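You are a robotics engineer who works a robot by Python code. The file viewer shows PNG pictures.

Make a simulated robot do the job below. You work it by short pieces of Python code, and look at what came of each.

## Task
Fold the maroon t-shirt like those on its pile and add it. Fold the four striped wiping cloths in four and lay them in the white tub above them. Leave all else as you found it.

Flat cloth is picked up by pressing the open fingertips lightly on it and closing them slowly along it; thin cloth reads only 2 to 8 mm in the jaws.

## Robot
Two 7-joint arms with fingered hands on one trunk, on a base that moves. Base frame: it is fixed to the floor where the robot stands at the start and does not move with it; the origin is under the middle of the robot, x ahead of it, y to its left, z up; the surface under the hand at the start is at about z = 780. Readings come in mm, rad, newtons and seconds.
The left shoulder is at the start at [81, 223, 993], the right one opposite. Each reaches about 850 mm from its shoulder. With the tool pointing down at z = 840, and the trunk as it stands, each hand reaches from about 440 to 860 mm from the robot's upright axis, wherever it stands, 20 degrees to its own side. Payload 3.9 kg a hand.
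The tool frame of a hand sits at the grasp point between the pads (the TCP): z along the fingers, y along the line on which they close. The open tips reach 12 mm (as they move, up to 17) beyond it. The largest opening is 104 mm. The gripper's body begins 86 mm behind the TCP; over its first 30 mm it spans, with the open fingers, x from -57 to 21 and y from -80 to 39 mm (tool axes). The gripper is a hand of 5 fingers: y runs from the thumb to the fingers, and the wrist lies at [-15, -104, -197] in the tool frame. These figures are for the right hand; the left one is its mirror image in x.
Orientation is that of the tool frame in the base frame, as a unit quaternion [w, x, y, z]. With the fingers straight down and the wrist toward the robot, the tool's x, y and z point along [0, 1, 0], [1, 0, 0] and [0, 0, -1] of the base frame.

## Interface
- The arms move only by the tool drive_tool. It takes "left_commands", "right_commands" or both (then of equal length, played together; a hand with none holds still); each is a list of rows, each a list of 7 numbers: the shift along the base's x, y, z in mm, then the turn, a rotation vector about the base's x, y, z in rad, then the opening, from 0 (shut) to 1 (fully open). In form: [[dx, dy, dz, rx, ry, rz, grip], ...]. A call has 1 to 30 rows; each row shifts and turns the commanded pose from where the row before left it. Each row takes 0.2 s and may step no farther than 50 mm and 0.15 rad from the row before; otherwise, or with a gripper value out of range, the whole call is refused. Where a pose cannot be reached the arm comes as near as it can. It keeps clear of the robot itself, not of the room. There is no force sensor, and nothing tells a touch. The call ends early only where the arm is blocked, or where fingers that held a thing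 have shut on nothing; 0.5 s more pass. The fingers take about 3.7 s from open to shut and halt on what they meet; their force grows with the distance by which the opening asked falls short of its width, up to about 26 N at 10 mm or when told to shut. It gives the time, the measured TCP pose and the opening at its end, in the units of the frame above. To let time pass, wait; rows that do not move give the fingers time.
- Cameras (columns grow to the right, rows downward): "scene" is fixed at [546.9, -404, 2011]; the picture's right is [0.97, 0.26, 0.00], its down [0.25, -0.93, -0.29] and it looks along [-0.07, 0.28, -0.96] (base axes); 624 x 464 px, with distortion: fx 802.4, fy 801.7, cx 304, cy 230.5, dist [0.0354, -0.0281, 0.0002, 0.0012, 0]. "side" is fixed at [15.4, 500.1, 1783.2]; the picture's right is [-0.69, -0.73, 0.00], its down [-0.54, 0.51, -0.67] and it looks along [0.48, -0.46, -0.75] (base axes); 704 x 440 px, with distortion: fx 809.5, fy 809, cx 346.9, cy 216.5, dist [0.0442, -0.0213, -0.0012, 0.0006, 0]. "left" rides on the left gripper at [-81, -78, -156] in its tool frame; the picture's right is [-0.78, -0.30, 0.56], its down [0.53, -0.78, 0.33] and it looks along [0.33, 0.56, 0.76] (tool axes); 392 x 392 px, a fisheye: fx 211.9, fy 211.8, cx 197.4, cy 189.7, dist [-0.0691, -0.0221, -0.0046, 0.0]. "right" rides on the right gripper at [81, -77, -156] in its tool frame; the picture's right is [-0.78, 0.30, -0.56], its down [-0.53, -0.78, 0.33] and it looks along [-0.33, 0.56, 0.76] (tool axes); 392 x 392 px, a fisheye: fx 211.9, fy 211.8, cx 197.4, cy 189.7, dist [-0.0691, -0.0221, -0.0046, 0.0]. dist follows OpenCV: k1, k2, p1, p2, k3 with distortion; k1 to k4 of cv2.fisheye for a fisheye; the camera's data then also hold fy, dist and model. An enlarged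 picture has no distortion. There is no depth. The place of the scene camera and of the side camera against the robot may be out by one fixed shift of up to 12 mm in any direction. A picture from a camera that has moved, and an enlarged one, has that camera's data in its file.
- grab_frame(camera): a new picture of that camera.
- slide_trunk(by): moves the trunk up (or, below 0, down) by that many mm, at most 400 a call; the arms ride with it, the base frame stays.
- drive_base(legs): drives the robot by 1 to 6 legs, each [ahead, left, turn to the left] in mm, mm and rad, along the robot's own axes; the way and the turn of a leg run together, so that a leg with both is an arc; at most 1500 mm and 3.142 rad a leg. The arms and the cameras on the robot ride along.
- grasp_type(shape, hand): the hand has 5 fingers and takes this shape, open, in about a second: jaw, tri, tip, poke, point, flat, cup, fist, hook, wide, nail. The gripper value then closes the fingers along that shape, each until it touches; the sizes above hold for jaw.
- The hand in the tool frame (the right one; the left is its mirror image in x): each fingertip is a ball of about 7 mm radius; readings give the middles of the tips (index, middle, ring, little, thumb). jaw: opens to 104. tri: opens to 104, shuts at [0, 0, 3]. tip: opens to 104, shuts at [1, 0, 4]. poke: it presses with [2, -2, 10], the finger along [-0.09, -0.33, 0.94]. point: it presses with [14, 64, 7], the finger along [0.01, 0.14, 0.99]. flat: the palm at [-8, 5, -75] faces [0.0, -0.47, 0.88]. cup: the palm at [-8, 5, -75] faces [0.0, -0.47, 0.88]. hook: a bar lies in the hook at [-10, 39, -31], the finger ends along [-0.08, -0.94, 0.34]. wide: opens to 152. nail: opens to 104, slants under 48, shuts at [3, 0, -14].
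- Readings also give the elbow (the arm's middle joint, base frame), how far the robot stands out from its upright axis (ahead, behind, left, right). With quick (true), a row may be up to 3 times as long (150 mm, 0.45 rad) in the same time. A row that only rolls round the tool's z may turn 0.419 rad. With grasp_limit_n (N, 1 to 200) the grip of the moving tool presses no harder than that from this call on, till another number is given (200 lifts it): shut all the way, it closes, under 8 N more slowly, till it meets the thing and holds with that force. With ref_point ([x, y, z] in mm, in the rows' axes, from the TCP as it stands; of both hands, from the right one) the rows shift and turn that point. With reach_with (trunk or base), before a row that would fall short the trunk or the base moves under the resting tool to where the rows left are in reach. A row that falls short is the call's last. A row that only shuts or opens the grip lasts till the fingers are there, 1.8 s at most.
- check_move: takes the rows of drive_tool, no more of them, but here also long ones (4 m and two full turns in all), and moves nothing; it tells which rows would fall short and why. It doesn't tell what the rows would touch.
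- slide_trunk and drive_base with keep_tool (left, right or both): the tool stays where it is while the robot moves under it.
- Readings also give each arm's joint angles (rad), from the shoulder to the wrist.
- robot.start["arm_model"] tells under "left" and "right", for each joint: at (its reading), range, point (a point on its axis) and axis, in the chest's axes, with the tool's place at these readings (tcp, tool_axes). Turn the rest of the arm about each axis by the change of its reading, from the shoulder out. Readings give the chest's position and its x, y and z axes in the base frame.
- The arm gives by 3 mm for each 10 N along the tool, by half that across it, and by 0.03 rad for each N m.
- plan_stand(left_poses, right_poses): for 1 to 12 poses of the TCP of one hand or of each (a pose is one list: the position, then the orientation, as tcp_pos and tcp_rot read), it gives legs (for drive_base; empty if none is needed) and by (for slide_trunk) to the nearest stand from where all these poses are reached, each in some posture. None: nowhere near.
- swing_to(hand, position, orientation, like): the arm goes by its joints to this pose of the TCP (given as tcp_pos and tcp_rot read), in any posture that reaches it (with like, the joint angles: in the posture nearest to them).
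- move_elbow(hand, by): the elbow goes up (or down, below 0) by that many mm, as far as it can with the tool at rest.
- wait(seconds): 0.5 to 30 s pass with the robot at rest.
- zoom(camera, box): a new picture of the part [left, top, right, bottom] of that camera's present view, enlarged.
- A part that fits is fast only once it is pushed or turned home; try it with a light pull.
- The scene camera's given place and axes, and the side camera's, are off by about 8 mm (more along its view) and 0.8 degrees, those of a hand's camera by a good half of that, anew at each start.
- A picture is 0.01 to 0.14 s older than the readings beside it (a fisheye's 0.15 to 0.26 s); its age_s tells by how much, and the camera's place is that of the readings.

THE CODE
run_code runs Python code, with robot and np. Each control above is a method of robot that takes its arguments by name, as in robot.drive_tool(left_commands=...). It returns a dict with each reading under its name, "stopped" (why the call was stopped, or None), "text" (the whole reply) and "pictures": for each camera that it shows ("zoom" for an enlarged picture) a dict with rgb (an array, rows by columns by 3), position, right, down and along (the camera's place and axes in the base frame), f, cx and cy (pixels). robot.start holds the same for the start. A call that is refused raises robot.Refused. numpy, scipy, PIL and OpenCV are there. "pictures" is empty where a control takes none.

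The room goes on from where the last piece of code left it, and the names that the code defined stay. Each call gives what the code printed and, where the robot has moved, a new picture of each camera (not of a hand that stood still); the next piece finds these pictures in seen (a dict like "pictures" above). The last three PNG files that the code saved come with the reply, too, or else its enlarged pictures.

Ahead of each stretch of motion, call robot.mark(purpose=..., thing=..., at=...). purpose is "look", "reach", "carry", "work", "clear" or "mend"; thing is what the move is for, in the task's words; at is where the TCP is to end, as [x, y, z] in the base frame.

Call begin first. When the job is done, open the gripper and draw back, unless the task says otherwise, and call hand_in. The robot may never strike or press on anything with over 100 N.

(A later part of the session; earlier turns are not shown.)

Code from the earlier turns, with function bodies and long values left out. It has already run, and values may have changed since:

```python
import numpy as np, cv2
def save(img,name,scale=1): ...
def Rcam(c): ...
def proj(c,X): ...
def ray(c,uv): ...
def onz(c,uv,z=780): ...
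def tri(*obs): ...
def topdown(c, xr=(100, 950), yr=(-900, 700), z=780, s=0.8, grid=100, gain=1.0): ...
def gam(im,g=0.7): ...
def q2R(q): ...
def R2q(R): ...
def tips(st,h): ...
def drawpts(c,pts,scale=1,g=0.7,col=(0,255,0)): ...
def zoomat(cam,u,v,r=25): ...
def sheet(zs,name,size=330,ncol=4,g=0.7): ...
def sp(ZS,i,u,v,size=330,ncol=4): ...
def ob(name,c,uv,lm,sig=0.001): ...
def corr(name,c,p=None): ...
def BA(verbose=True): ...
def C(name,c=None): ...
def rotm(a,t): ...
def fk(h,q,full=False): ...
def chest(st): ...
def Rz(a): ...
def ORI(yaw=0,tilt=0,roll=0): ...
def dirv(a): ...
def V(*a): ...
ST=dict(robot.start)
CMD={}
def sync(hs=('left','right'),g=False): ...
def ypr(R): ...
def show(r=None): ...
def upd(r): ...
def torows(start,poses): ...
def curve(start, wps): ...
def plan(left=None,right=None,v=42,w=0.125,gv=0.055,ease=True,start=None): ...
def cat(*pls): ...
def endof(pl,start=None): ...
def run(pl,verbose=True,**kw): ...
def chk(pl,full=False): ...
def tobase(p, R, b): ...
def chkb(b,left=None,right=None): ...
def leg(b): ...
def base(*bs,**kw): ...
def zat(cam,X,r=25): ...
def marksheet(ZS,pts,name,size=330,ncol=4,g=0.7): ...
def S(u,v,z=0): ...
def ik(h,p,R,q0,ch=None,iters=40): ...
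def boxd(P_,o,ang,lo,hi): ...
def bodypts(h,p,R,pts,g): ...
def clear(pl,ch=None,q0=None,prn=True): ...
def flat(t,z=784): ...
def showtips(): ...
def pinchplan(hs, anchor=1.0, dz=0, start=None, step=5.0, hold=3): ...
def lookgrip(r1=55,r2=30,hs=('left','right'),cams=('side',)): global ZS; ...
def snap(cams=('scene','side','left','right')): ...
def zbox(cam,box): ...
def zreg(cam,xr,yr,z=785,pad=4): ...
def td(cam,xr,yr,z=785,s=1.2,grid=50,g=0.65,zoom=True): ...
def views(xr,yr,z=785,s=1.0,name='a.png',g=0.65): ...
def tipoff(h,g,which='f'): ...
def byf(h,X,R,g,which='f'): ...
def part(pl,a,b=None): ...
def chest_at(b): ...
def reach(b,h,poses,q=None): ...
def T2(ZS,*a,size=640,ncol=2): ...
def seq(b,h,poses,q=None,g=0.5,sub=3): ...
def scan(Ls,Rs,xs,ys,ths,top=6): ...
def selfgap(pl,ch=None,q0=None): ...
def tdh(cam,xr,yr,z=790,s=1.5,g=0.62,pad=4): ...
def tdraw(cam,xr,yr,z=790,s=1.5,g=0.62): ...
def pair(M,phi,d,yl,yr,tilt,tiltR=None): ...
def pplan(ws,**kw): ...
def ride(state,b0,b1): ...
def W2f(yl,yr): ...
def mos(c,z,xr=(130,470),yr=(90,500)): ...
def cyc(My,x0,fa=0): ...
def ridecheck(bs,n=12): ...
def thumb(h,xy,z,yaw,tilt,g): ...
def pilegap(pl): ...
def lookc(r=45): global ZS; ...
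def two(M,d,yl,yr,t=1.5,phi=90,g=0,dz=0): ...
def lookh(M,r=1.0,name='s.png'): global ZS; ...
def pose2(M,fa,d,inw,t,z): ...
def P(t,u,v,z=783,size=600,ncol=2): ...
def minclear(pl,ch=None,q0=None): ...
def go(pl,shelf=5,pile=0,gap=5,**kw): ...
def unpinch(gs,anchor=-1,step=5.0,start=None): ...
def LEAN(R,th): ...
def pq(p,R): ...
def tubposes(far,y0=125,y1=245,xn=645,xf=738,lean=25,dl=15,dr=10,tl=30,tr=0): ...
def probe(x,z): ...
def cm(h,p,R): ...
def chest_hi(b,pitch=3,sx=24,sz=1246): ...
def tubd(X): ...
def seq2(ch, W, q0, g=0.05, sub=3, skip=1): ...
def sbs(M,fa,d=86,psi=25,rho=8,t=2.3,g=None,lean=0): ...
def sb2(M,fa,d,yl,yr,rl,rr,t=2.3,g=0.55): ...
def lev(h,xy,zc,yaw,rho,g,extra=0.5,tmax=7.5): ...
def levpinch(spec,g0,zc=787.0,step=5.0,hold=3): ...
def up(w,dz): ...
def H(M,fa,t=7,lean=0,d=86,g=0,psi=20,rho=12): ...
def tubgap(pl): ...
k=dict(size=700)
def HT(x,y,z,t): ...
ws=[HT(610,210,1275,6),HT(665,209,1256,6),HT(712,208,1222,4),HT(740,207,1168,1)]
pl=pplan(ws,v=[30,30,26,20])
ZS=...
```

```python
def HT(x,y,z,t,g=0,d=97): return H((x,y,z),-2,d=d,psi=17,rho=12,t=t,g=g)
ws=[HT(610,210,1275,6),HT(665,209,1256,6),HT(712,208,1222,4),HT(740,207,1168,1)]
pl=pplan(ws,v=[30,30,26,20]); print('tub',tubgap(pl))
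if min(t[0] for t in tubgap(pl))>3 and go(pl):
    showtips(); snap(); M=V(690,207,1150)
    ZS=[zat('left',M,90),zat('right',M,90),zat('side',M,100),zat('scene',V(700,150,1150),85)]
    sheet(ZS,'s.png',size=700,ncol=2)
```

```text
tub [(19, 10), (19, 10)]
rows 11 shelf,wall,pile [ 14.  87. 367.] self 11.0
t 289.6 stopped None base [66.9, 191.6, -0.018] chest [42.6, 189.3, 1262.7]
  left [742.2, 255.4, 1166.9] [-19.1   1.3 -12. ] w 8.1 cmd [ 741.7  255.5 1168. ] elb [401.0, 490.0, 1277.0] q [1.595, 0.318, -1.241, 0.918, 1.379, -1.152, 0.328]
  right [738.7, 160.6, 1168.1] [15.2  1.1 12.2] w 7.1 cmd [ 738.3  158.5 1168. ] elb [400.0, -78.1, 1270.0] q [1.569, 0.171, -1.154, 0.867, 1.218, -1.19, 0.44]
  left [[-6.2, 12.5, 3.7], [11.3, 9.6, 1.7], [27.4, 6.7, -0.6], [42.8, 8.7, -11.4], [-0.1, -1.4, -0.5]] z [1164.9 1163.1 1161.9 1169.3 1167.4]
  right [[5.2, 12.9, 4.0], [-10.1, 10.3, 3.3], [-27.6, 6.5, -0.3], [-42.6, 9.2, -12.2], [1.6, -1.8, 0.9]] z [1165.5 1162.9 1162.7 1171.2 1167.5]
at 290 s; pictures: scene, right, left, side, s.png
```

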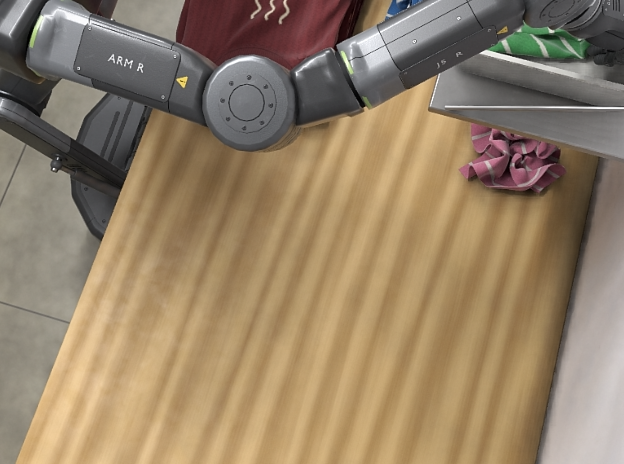

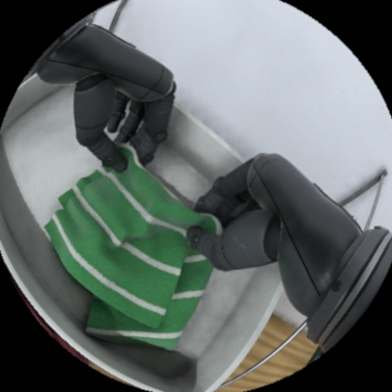

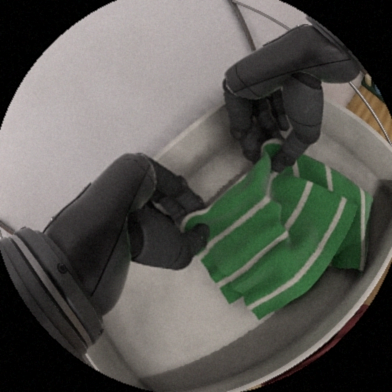

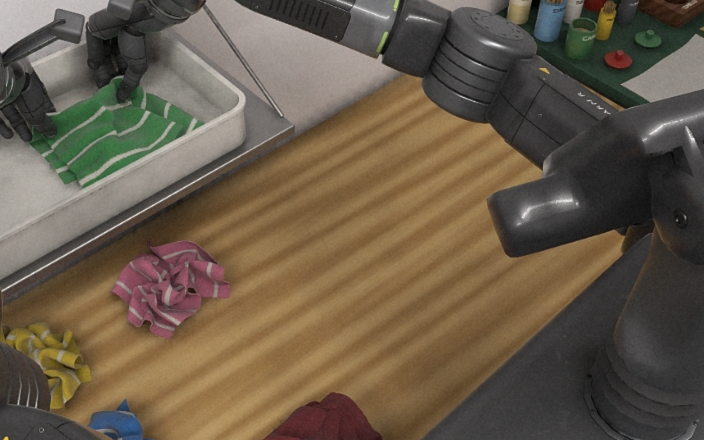

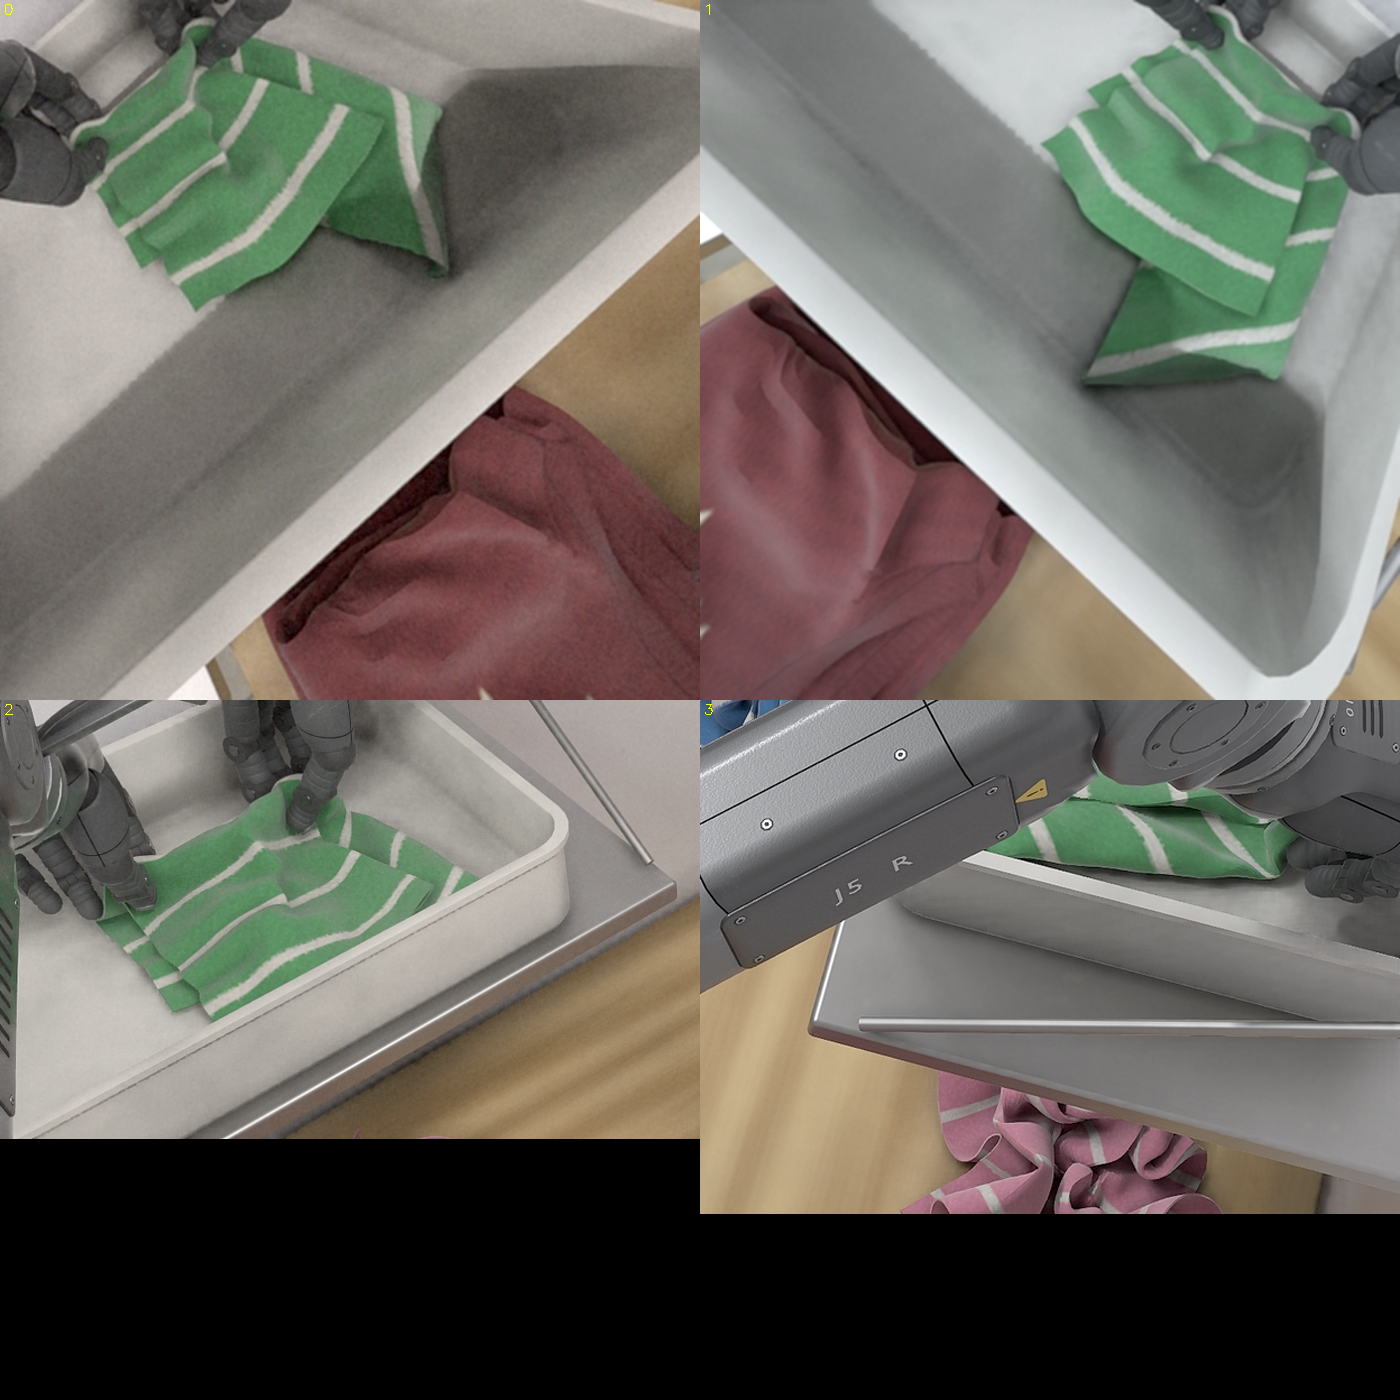

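```python
ZS=[zat('left',V(680,190,1150),62),zat('right',V(680,190,1150),75),zat('left',V(700,255,1155),45),zat('side',V(700,240,1155),45)]
sheet(ZS,'s.png',size=760,ncol=2)
save(np.hstack([tdh(c,(580,800),(80,310),z=1148,s=2.6) for c in('left','right')]),'a.png')
```

```text
at 290 s; pictures: s.png, a.png
```

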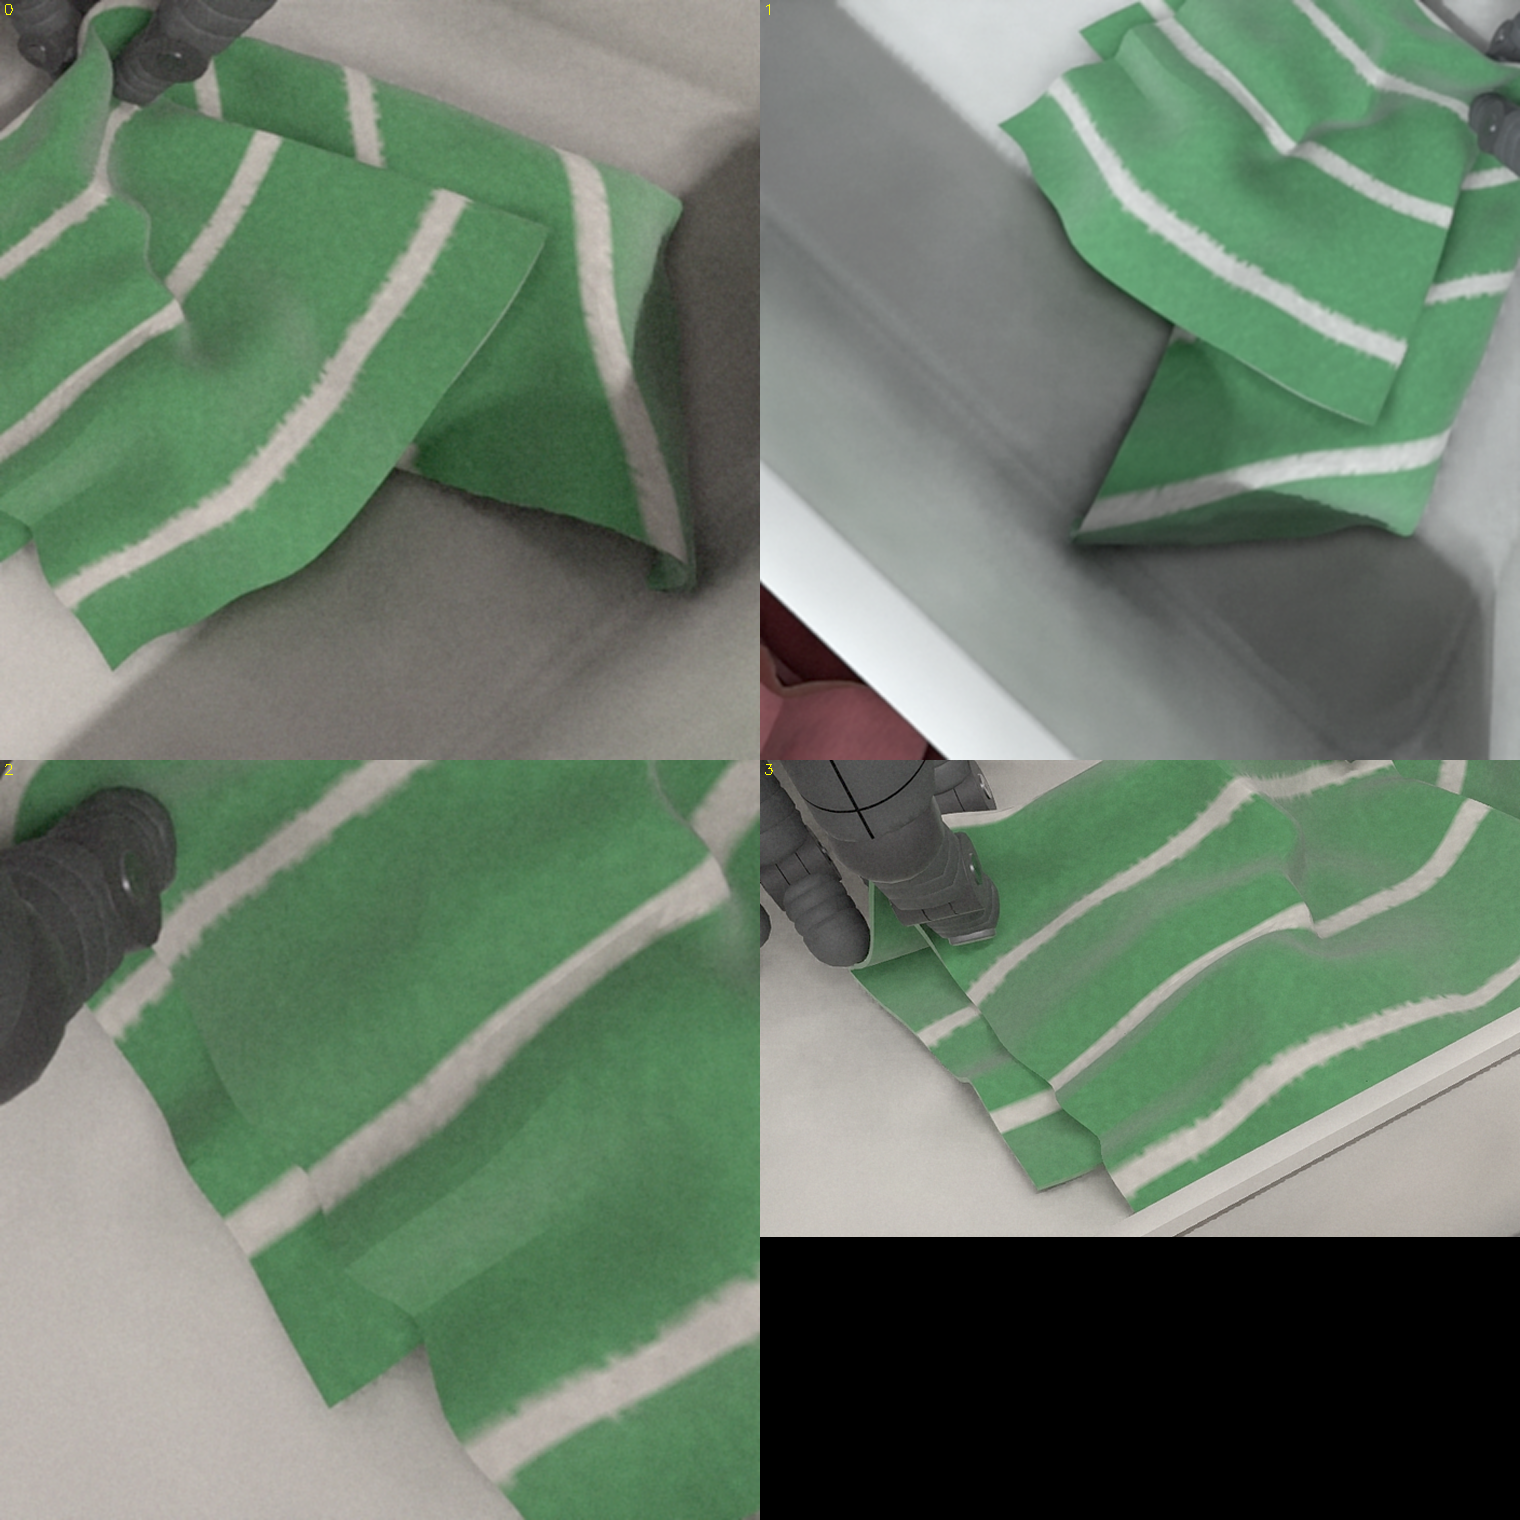

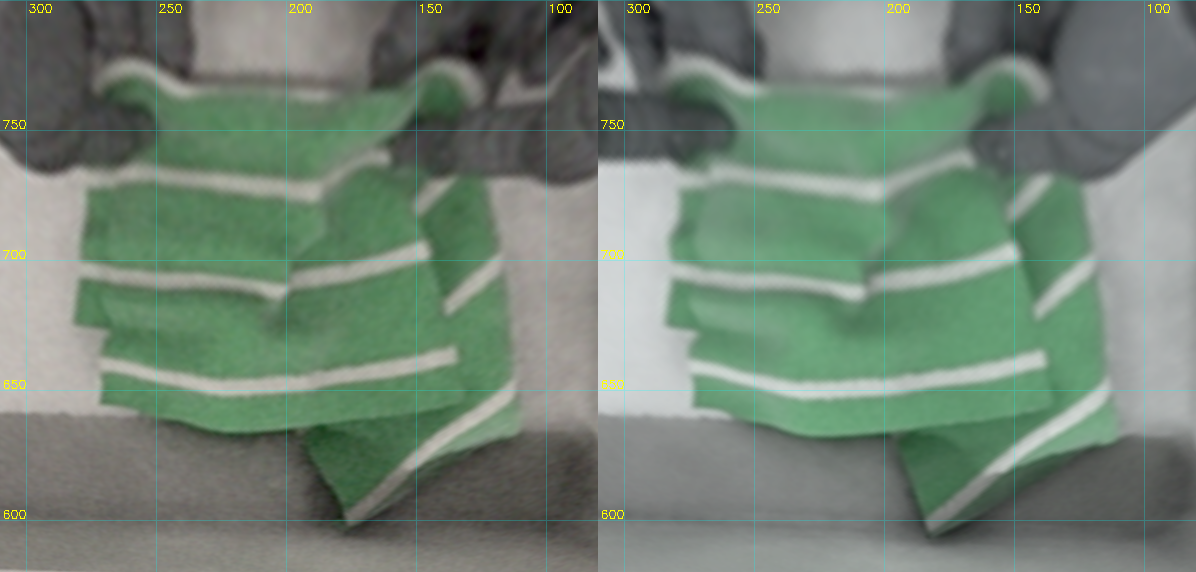

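```python
robot.mark(purpose='mend',thing='green striped cloth: take it back to the table and shake it open',at=[420,-110,1110])
ws=[HT(722,207,1230,4),HT(680,204,1325,7),HT(590,190,1350,7),HT(520,150,1358,7)]
pl=pplan(ws,v=[30,40,44,40]); print('tub',tubgap(pl))
if go(pl,verbose=False):
    ridecheck([(-24,57,-0.04)])
    base((-24,57,-0.04))
    snap(); M=(np.array(ST['left_tcp_pos'])+ST['right_tcp_pos'])/2-V(0,0,60)
    ZS=[zat('left',M,90),zat('right',M,90),zat('side',M,100),zat('scene',M,95)]
    sheet(ZS,'s.png',size=600,ncol=2)
```

```text
tub [(27, 0), (27, 0)]
rows 10 shelf,wall,pile [ 27.  91. 366.] self 12.0
shelf clearance [152. 152.] {'left': (array([ 431.,   54., 1358.]), array([-20.3,   7. , -12. ])), 'right': (array([ 425.,  -43., 1358.]), array([13.7,  7. , 12. ]))}
t 294.4 stopped None base [-23.5, 52.0, -0.042] chest [-51.3, 50.3, 1265.7]
  left [429.3, 47.6, 1358.8] [-20.4   7.1 -11.9] w 8.1 cmd [ 429.3   47.6 1358.8] elb [278.0, 401.0, 1378.0] q [1.929, 0.489, -1.141, 1.703, 1.449, -1.51, 1.009]
  right [424.3, -47.7, 1358.2] [13.7  7.1 12.3] w 7.1 cmd [ 424.3  -47.7 1358.2] elb [243.0, -353.0, 1341.0] q [1.799, 0.593, -0.951, 1.77, 1.408, -1.641, 0.942]
at 297 s; pictures: scene, right, left, side, s.png
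```

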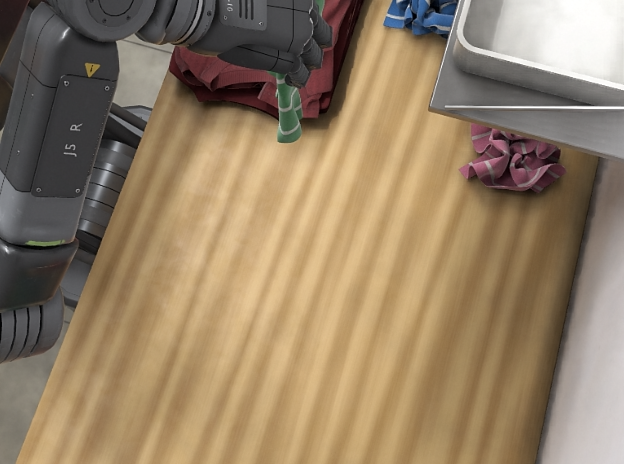

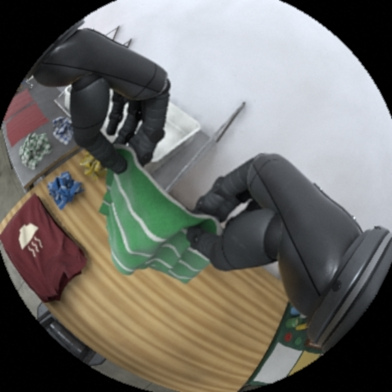

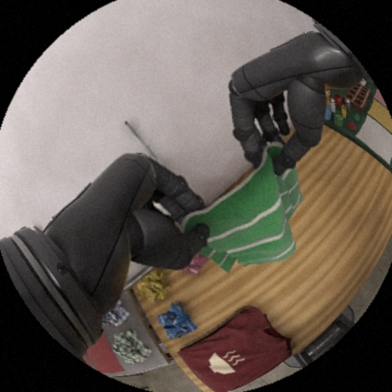

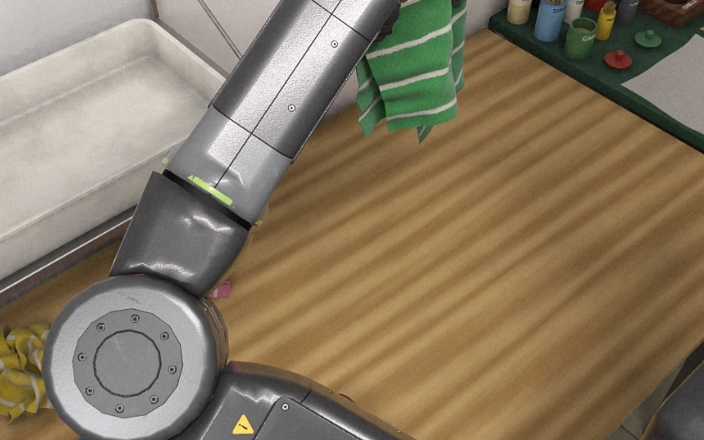

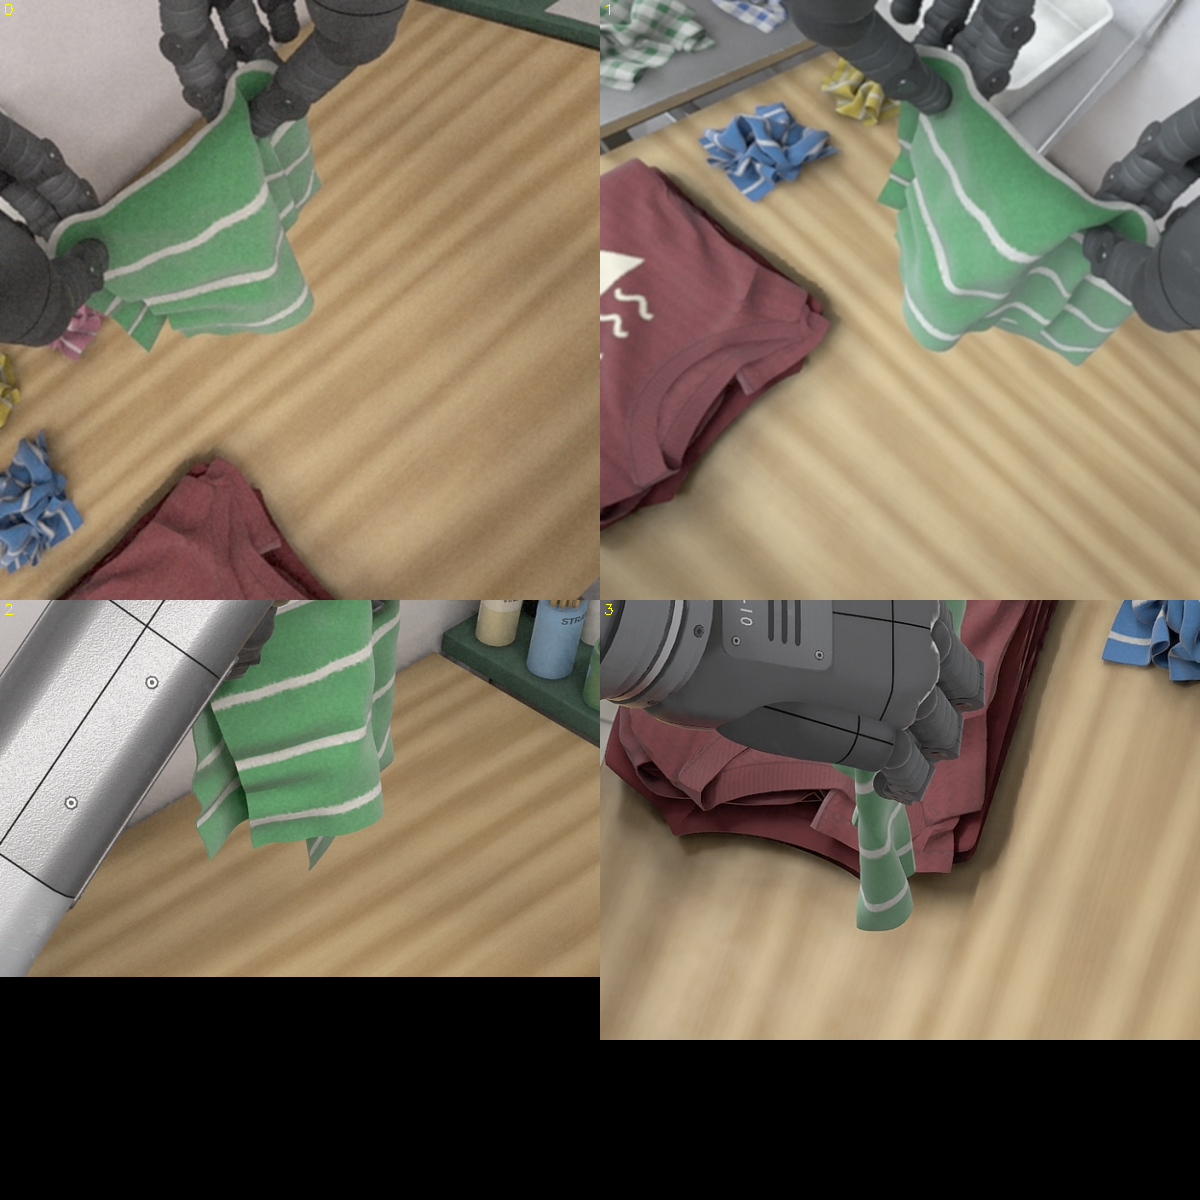

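```python
r=upd(robot.slide_trunk(by=-250)); sync(); print(r['stopped']); show()
a,b_=H((415,-90,1112),-2,d=97,psi=17)
p1=plan(left=[a],right=[(b_[0],b_[1],0.0)],v=32)
e=endof(p1)
p2=plan(left=[(V(415,-60,1114),ORI(-15,5,-8),0),(V(415,-95,1116),ORI(-10,3,0),0)],right=[(b_[0]+V(0,-22,2),None,0.28),(V(440,-340,1075),ORI(30,3,0),0.5)],v=[20,40],start=e)
p2['left']=[ (e['left'][0],e['left'][1],0) if i<5 else w for i,w in enumerate(p2['left'])]
# simpler and smooth: the right hand opens in place, then draws off; the left then rights itself
p2=plan(left=[(e['left'][0],)],right=[(e['right'][0],None,0.25)],gv=0.06,ease=False,start=e)
p3=plan(left=[(e['left'][0],),(V(415,-85,1116),ORI(-10,3,0))],right=[(e['right'][0]+V(0,-60,8),None,0.36),(V(440,-335,1070),ORI(30,3,0),0.55)],v=[30,42],start=endof(p2,e))
if go(cat(p1,p2,p3)):
    snap(); M=V(415,-85,970)
    ZS=[zat('left',M,100),zat('right',M,100),zat('side',M,130),zat('scene',M,110)]
    sheet(ZS,'s.png',size=700,ncol=2)
```

```text
None
t 300.5 stopped None base [-23.5, 52.1, -0.042] chest [18.9, 49.4, 1007.6]
  left [429.0, 49.5, 1109.8] [-20.3   7.1 -12.1] w 8.1 cmd [ 429.    49.5 1109.8] elb [372.0, 358.0, 1074.0] q [2.009, 0.347, -0.752, 1.862, 1.332, -1.894, 1.131]
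  right [424.0, -45.4, 1109.4] [13.5  7.1 12.4] w 7.1 cmd [ 424.   -45.4 1109.4] elb [332.0, -326.0, 1056.0] q [1.953, 0.48, -0.648, 1.927, 1.377, -1.953, 1.079]
rows 16 shelf,wall,pile [104. 353. 122.] self 21.0
t 305.5 stopped None base [-23.5, 52.1, -0.042] chest [19.0, 47.4, 1007.5]
  left [416.4, -84.8, 1114.0] [-10.2   2.9   0.1] w 8.1 cmd [ 415.  -85. 1116.] elb [314.0, 240.0, 1210.0] q [2.499, -0.005, -1.318, 1.422, 1.539, -1.73, 1.318]
  right [441.5, -335.8, 1068.0] [30.1  3.   0. ] w 55.5 cmd [ 440. -335. 1070.] elb [180.0, -474.0, 1020.0] q [1.85, 1.15, -0.679, 1.635, 1.691, -1.794, -0.014]
at 308 s; pictures: scene, right, left, side, s.png
```

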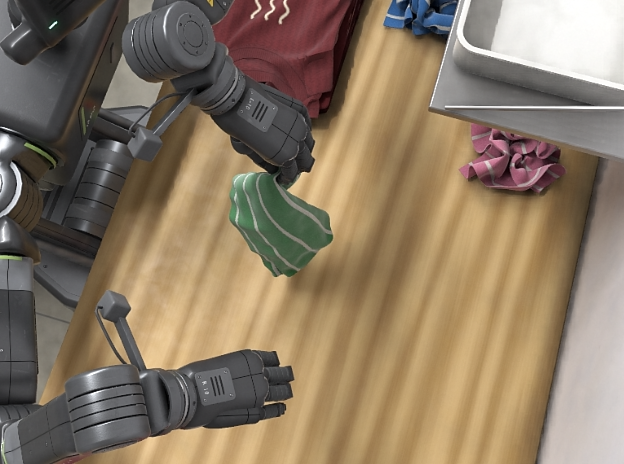

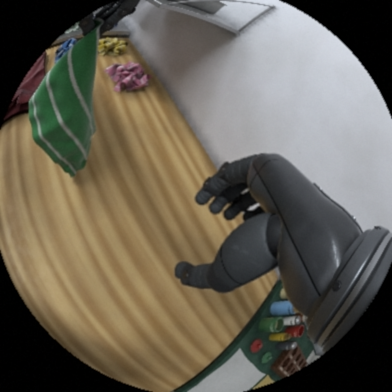

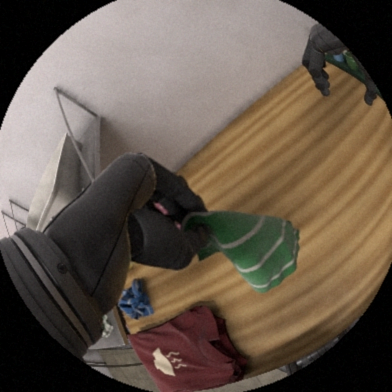

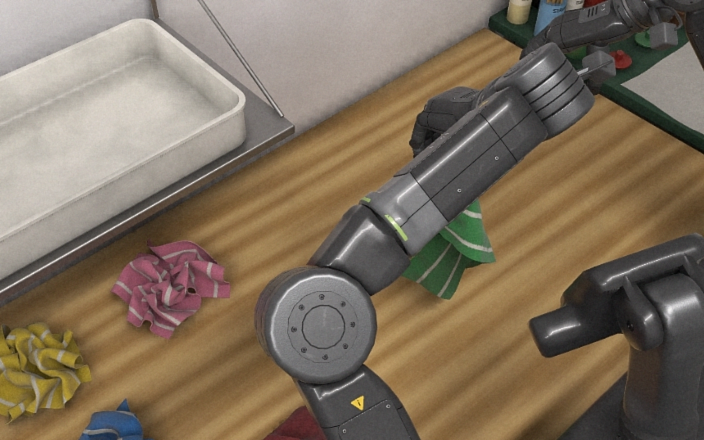

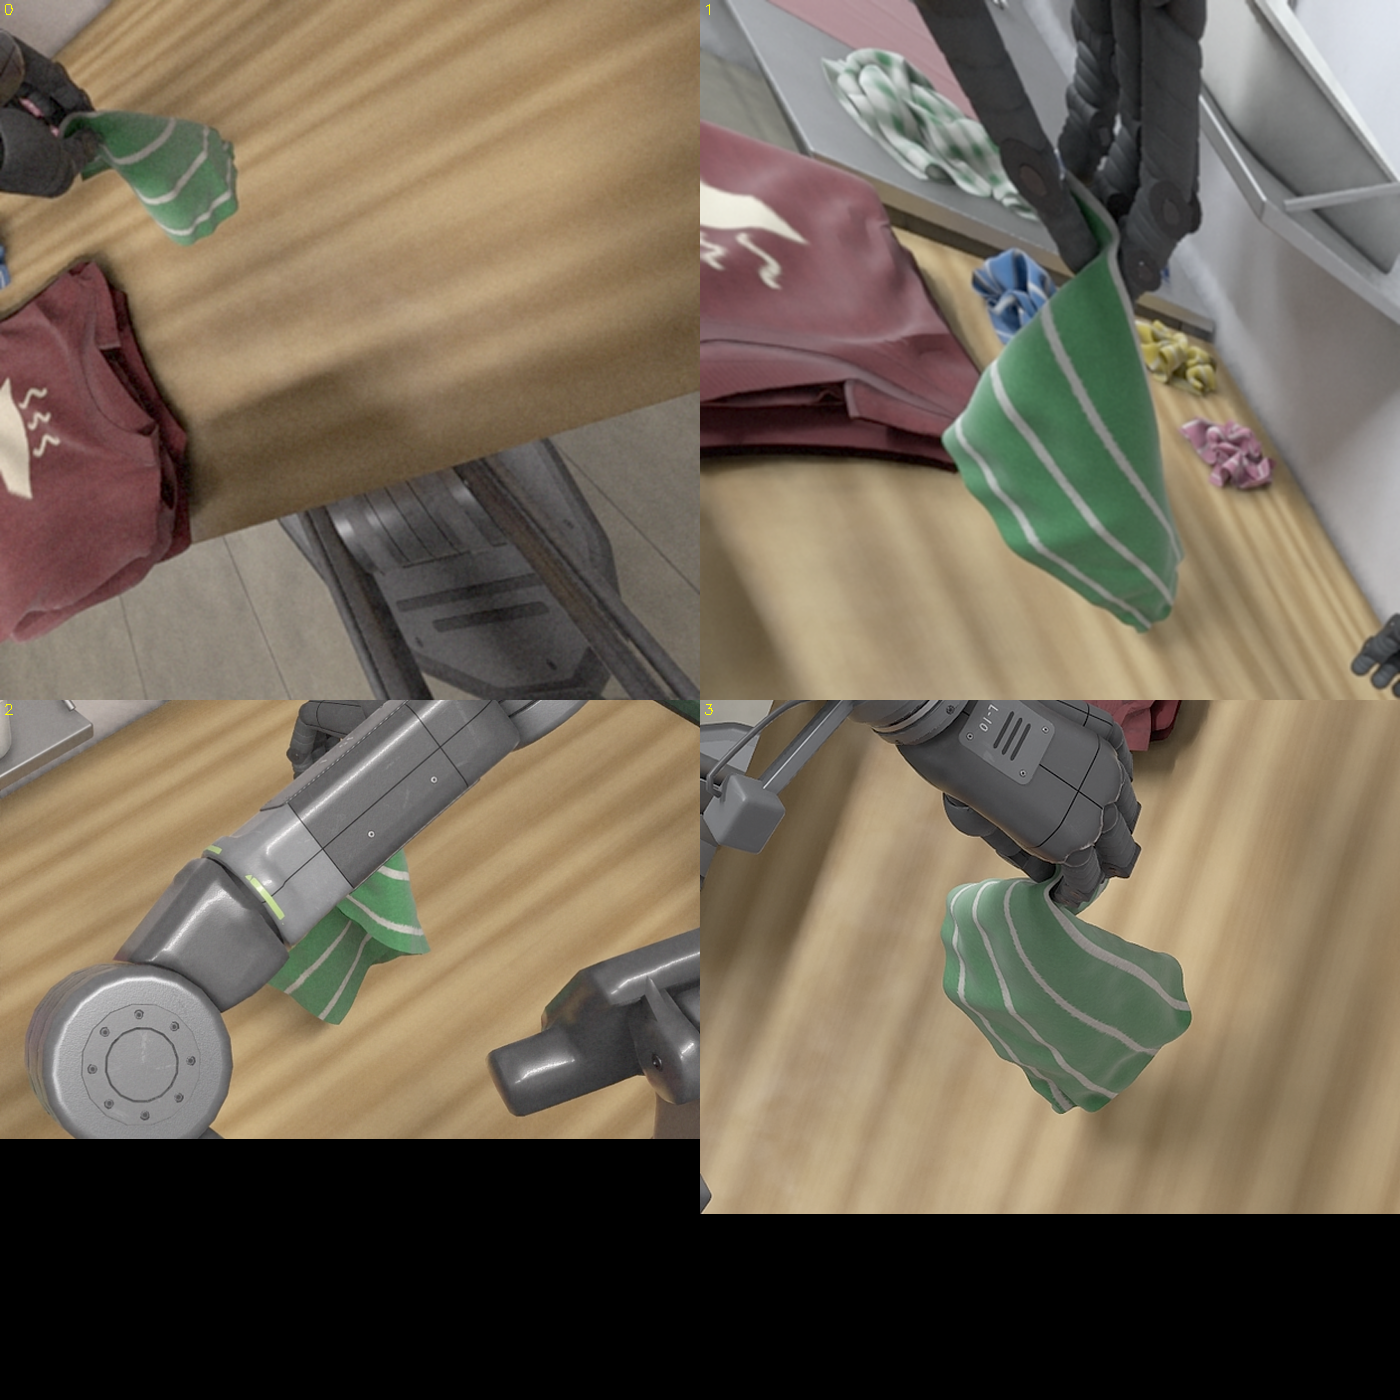

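```python
ZS=[zbox('side',[385,175,515,305]),zbox('left',[175,190,315,310]),zbox('right',[15,10,125,185]),zbox('scene',[215,150,345,290])]
sheet(ZS,'s.png',size=760,ncol=2)
```

```text
at 311 s; pictures: s.png
```

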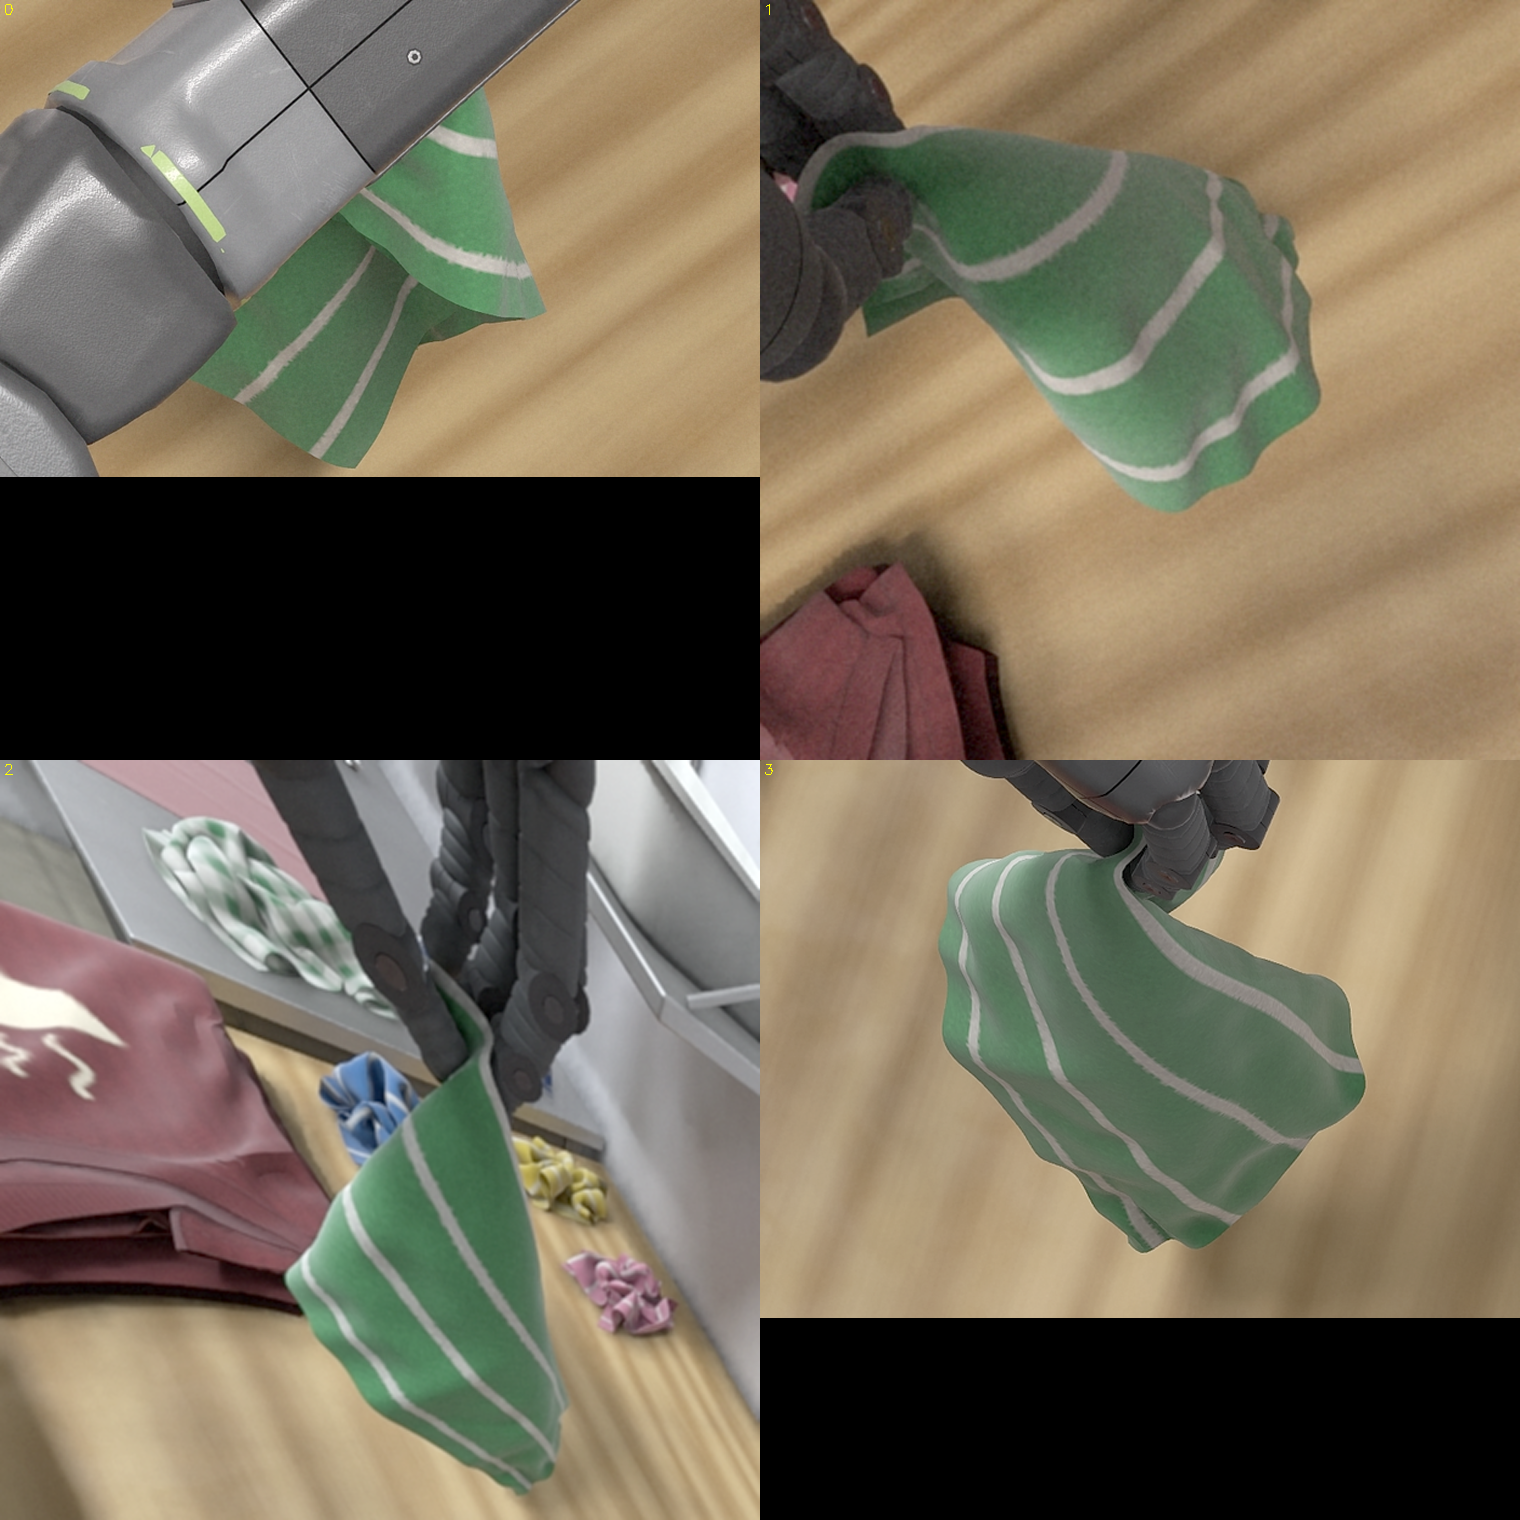

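```python
k=dict(size=760)
print('s1 end',T2(ZS,(2,533,1488),(3,1160,1243),(1,1272,215),**k))
print('s2 end',T2(ZS,(2,556,1463),(3,1238,1221),**k))
print('s3 end',T2(ZS,(2,566,1408),(3,1310,1142),**k))
print('left tip',T2(ZS,(2,286,1280),(1,1175,512),(0,545,313),(3,945,910),**k))
for nm,(t,u,v) in {'s4':(3,1363,1068),'side corner':(0,355,467),'leftcam corner':(1,866,336)}.items():
    z,uv=sp(ZS,t,u,v,760,2); print(nm,[onz(C(z['cam'],z),uv,zz).round() for zz in(800,840,880,920,960)])
print(T2(ZS,(0,355,467),(1,866,336),**k))
```

```text
s1 end (array([ 438.1, -145.2,  851.7]), [1.3, 2.1, 0.9])
s2 end (array([ 465.6, -131.2,  861.8]), [1.2, 1.2])
s3 end (array([ 485.1, -104.4,  905.7]), [1.6, 1.6])
left tip (array([ 346.3,  -79.5, 1003. ]), [2.9, 5.6, 9.1, 7.2])
s4 [array([493., -42., 800.]), array([495., -54., 840.]), array([497., -66., 880.]), array([499., -78., 920.]), array([500., -90., 960.])]
side corner [array([ 425., -111.,  800.]), array([408., -86., 840.]), array([391., -62., 880.]), array([374., -37., 920.]), array([357., -12., 960.])]
leftcam corner [array([543.,  96., 800.]), array([524.,  75., 840.]), array([505.,  54., 880.]), array([486.,  33., 920.]), array([466.,  12., 960.])]
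(array([399. , -10.6, 987.1]), [49.1, 49.1])
at 311 s; pictures: none, as the robot has not moved
```

```python
pl=plan(left=[(V(418,-112,1062),ORI(-34,4)),(V(520,-128,945),ORI(-40,7)),(V(635,-135,842),ORI(-40,10)),(V(695,-135,812),ORI(-40,12))],v=[24,32,32,24])
if go(pl):
    snap(); views((380,760),(-330,80),s=1.6)
    ZS=[zat('left',V(560,-130,790),80),zat('right',V(540,-130,790),75)]; sheet(ZS,'s.png',size=650,ncol=2)
```

```text
rows 17 shelf,wall,pile [ 57. 121.  71.] self 119.0
t 315.0 stopped None base [-23.5, 52.1, -0.042] chest [20.1, 47.1, 1006.7]
  left [696.6, -136.2, 810.0] [-40.1  12.   -0. ] w 8.1 cmd [ 695. -135.  812.] elb [381.0, 186.0, 982.0] q [1.759, -0.162, -1.487, 0.66, 1.285, -0.74, 0.236]
  right [441.1, -336.4, 1068.3] [30.1  3.1 -0.1] w 56.7 cmd [ 440. -335. 1070.] elb [179.0, -474.0, 1019.0] q [1.855, 1.152, -0.677, 1.639, 1.693, -1.796, -0.012]
at 315 s; pictures: scene, left, side, a.png, s.png
```

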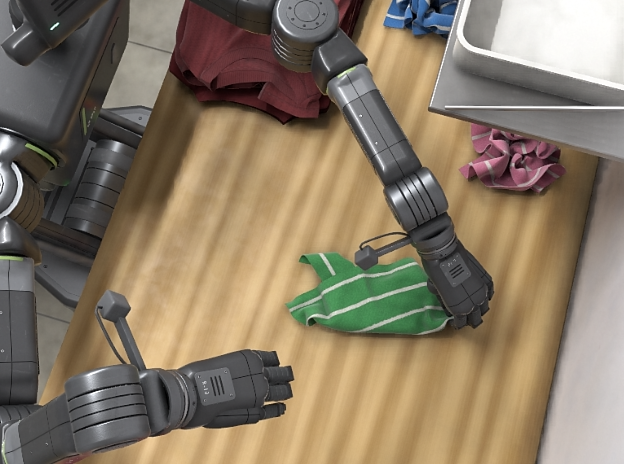

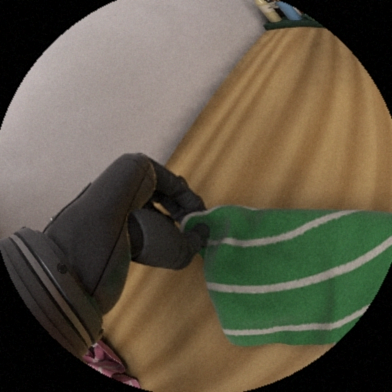

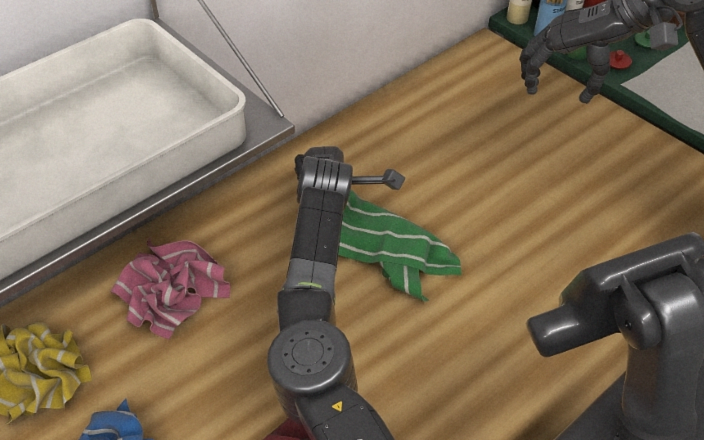

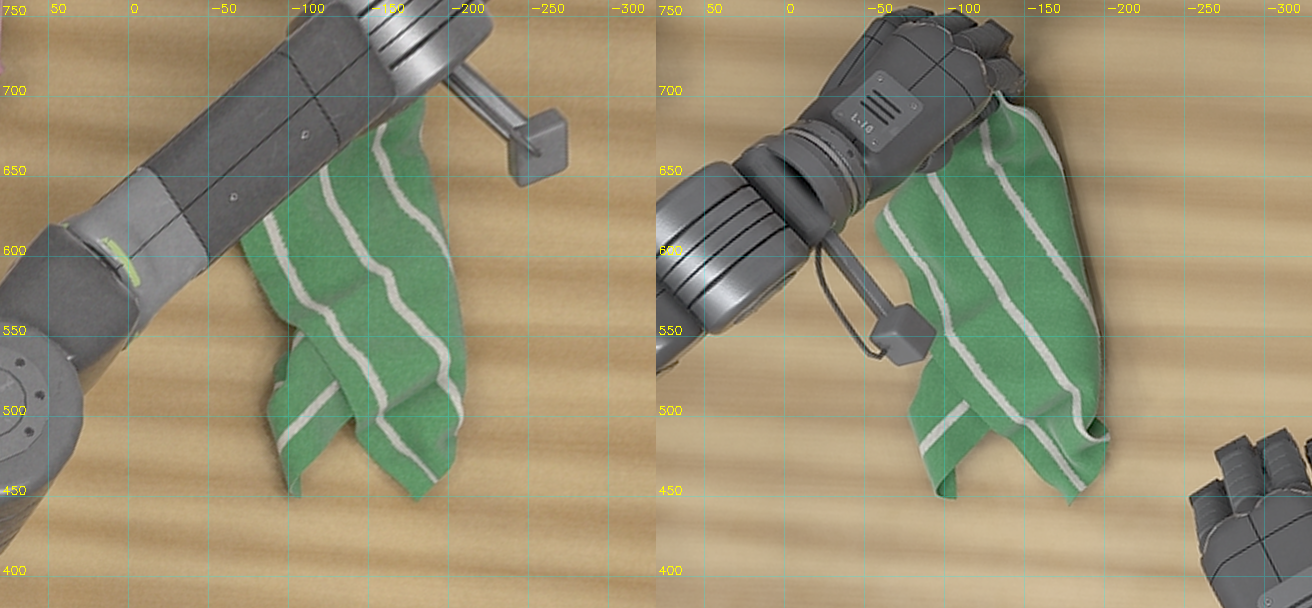

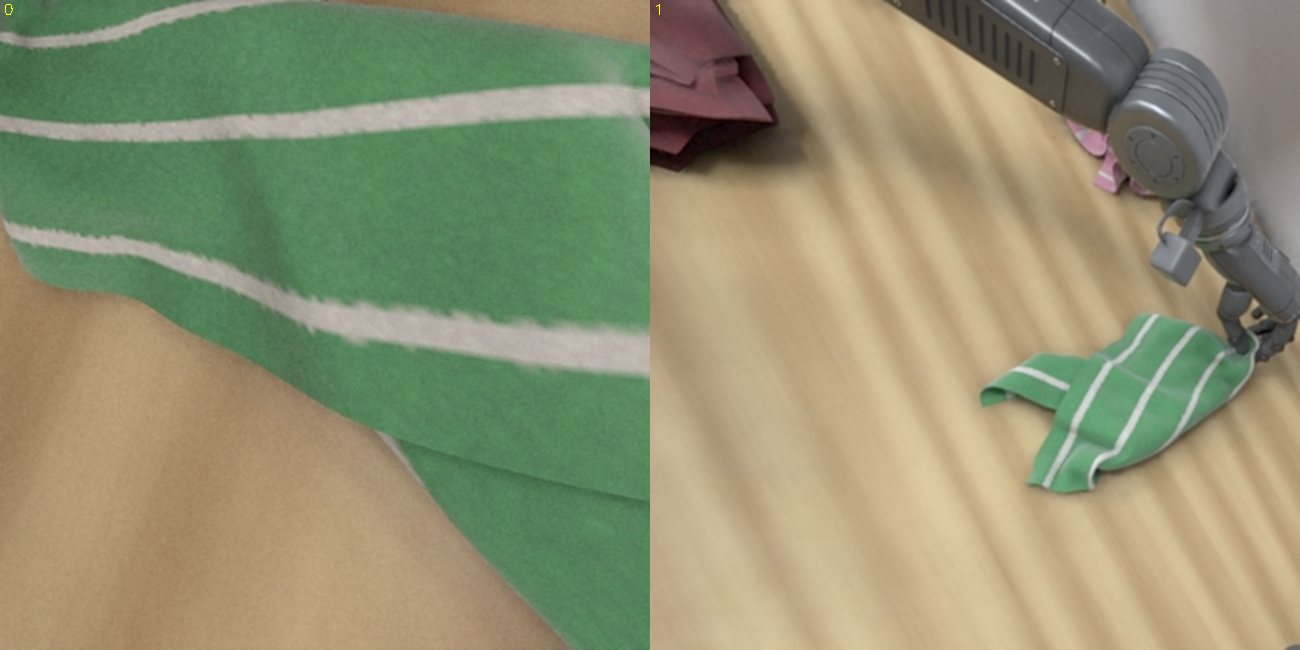

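```python
robot.mark(purpose='reach',thing='green striped cloth: two corners',at=[560,-135,830])
GC=0.55
l=CMD['left']; r=CMD['right']
TLp=V(618,-58); BLp=V(446,-179)
pl=plan(left=[(l[0]+V(2,-2,3),None,0.24),(l[0]+V(-8,4,42),ORI(-44,8),0.38),thumb('left',TLp+12*dirv(-80)[:2],838,-58,3,GC)],
        right=[(V(455,-290,985),ORI(22,3),GC),(V(470,-225,905),ORI(12,3),GC),thumb('right',BLp+12*dirv(3)[:2],825,5,3,GC)],v=[30,36,30],gv=0.06)
if go(pl):
    snap(); views((400,740),(-280,30),s=1.9)
    ZS=[zat('left',V(630,-85,790),65),zat('right',V(480,-178,790),65)]
    marksheet(ZS,[np.r_[t[:2],783] for h in('left','right') for t in tips(ST,h)[[0,1,4]]],'s.png',size=650,ncol=2)
```

```text
rows 12 shelf,wall,pile [ 23. 113.  69.] self 75.0
t 318.6 stopped None base [-23.5, 52.1, -0.042] chest [19.9, 48.0, 1007.8]
  left [640.9, -101.1, 841.1] [-58.1   3.    0.2] w 55.8 cmd [ 639.6 -101.1  843.1] elb [390.0, 232.0, 1003.0] q [1.815, -0.019, -1.424, 0.86, 1.55, -0.986, -0.117]
  right [495.4, -175.0, 829.4] [ 5.   3.  -0.1] w 56.7 cmd [ 494.7 -175.2  830.1] elb [225.0, -442.0, 931.0] q [1.414, 0.965, -1.005, 2.155, 0.932, -1.471, 0.923]
at 319 s; pictures: scene, right, left, side, a.png, s.png
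```

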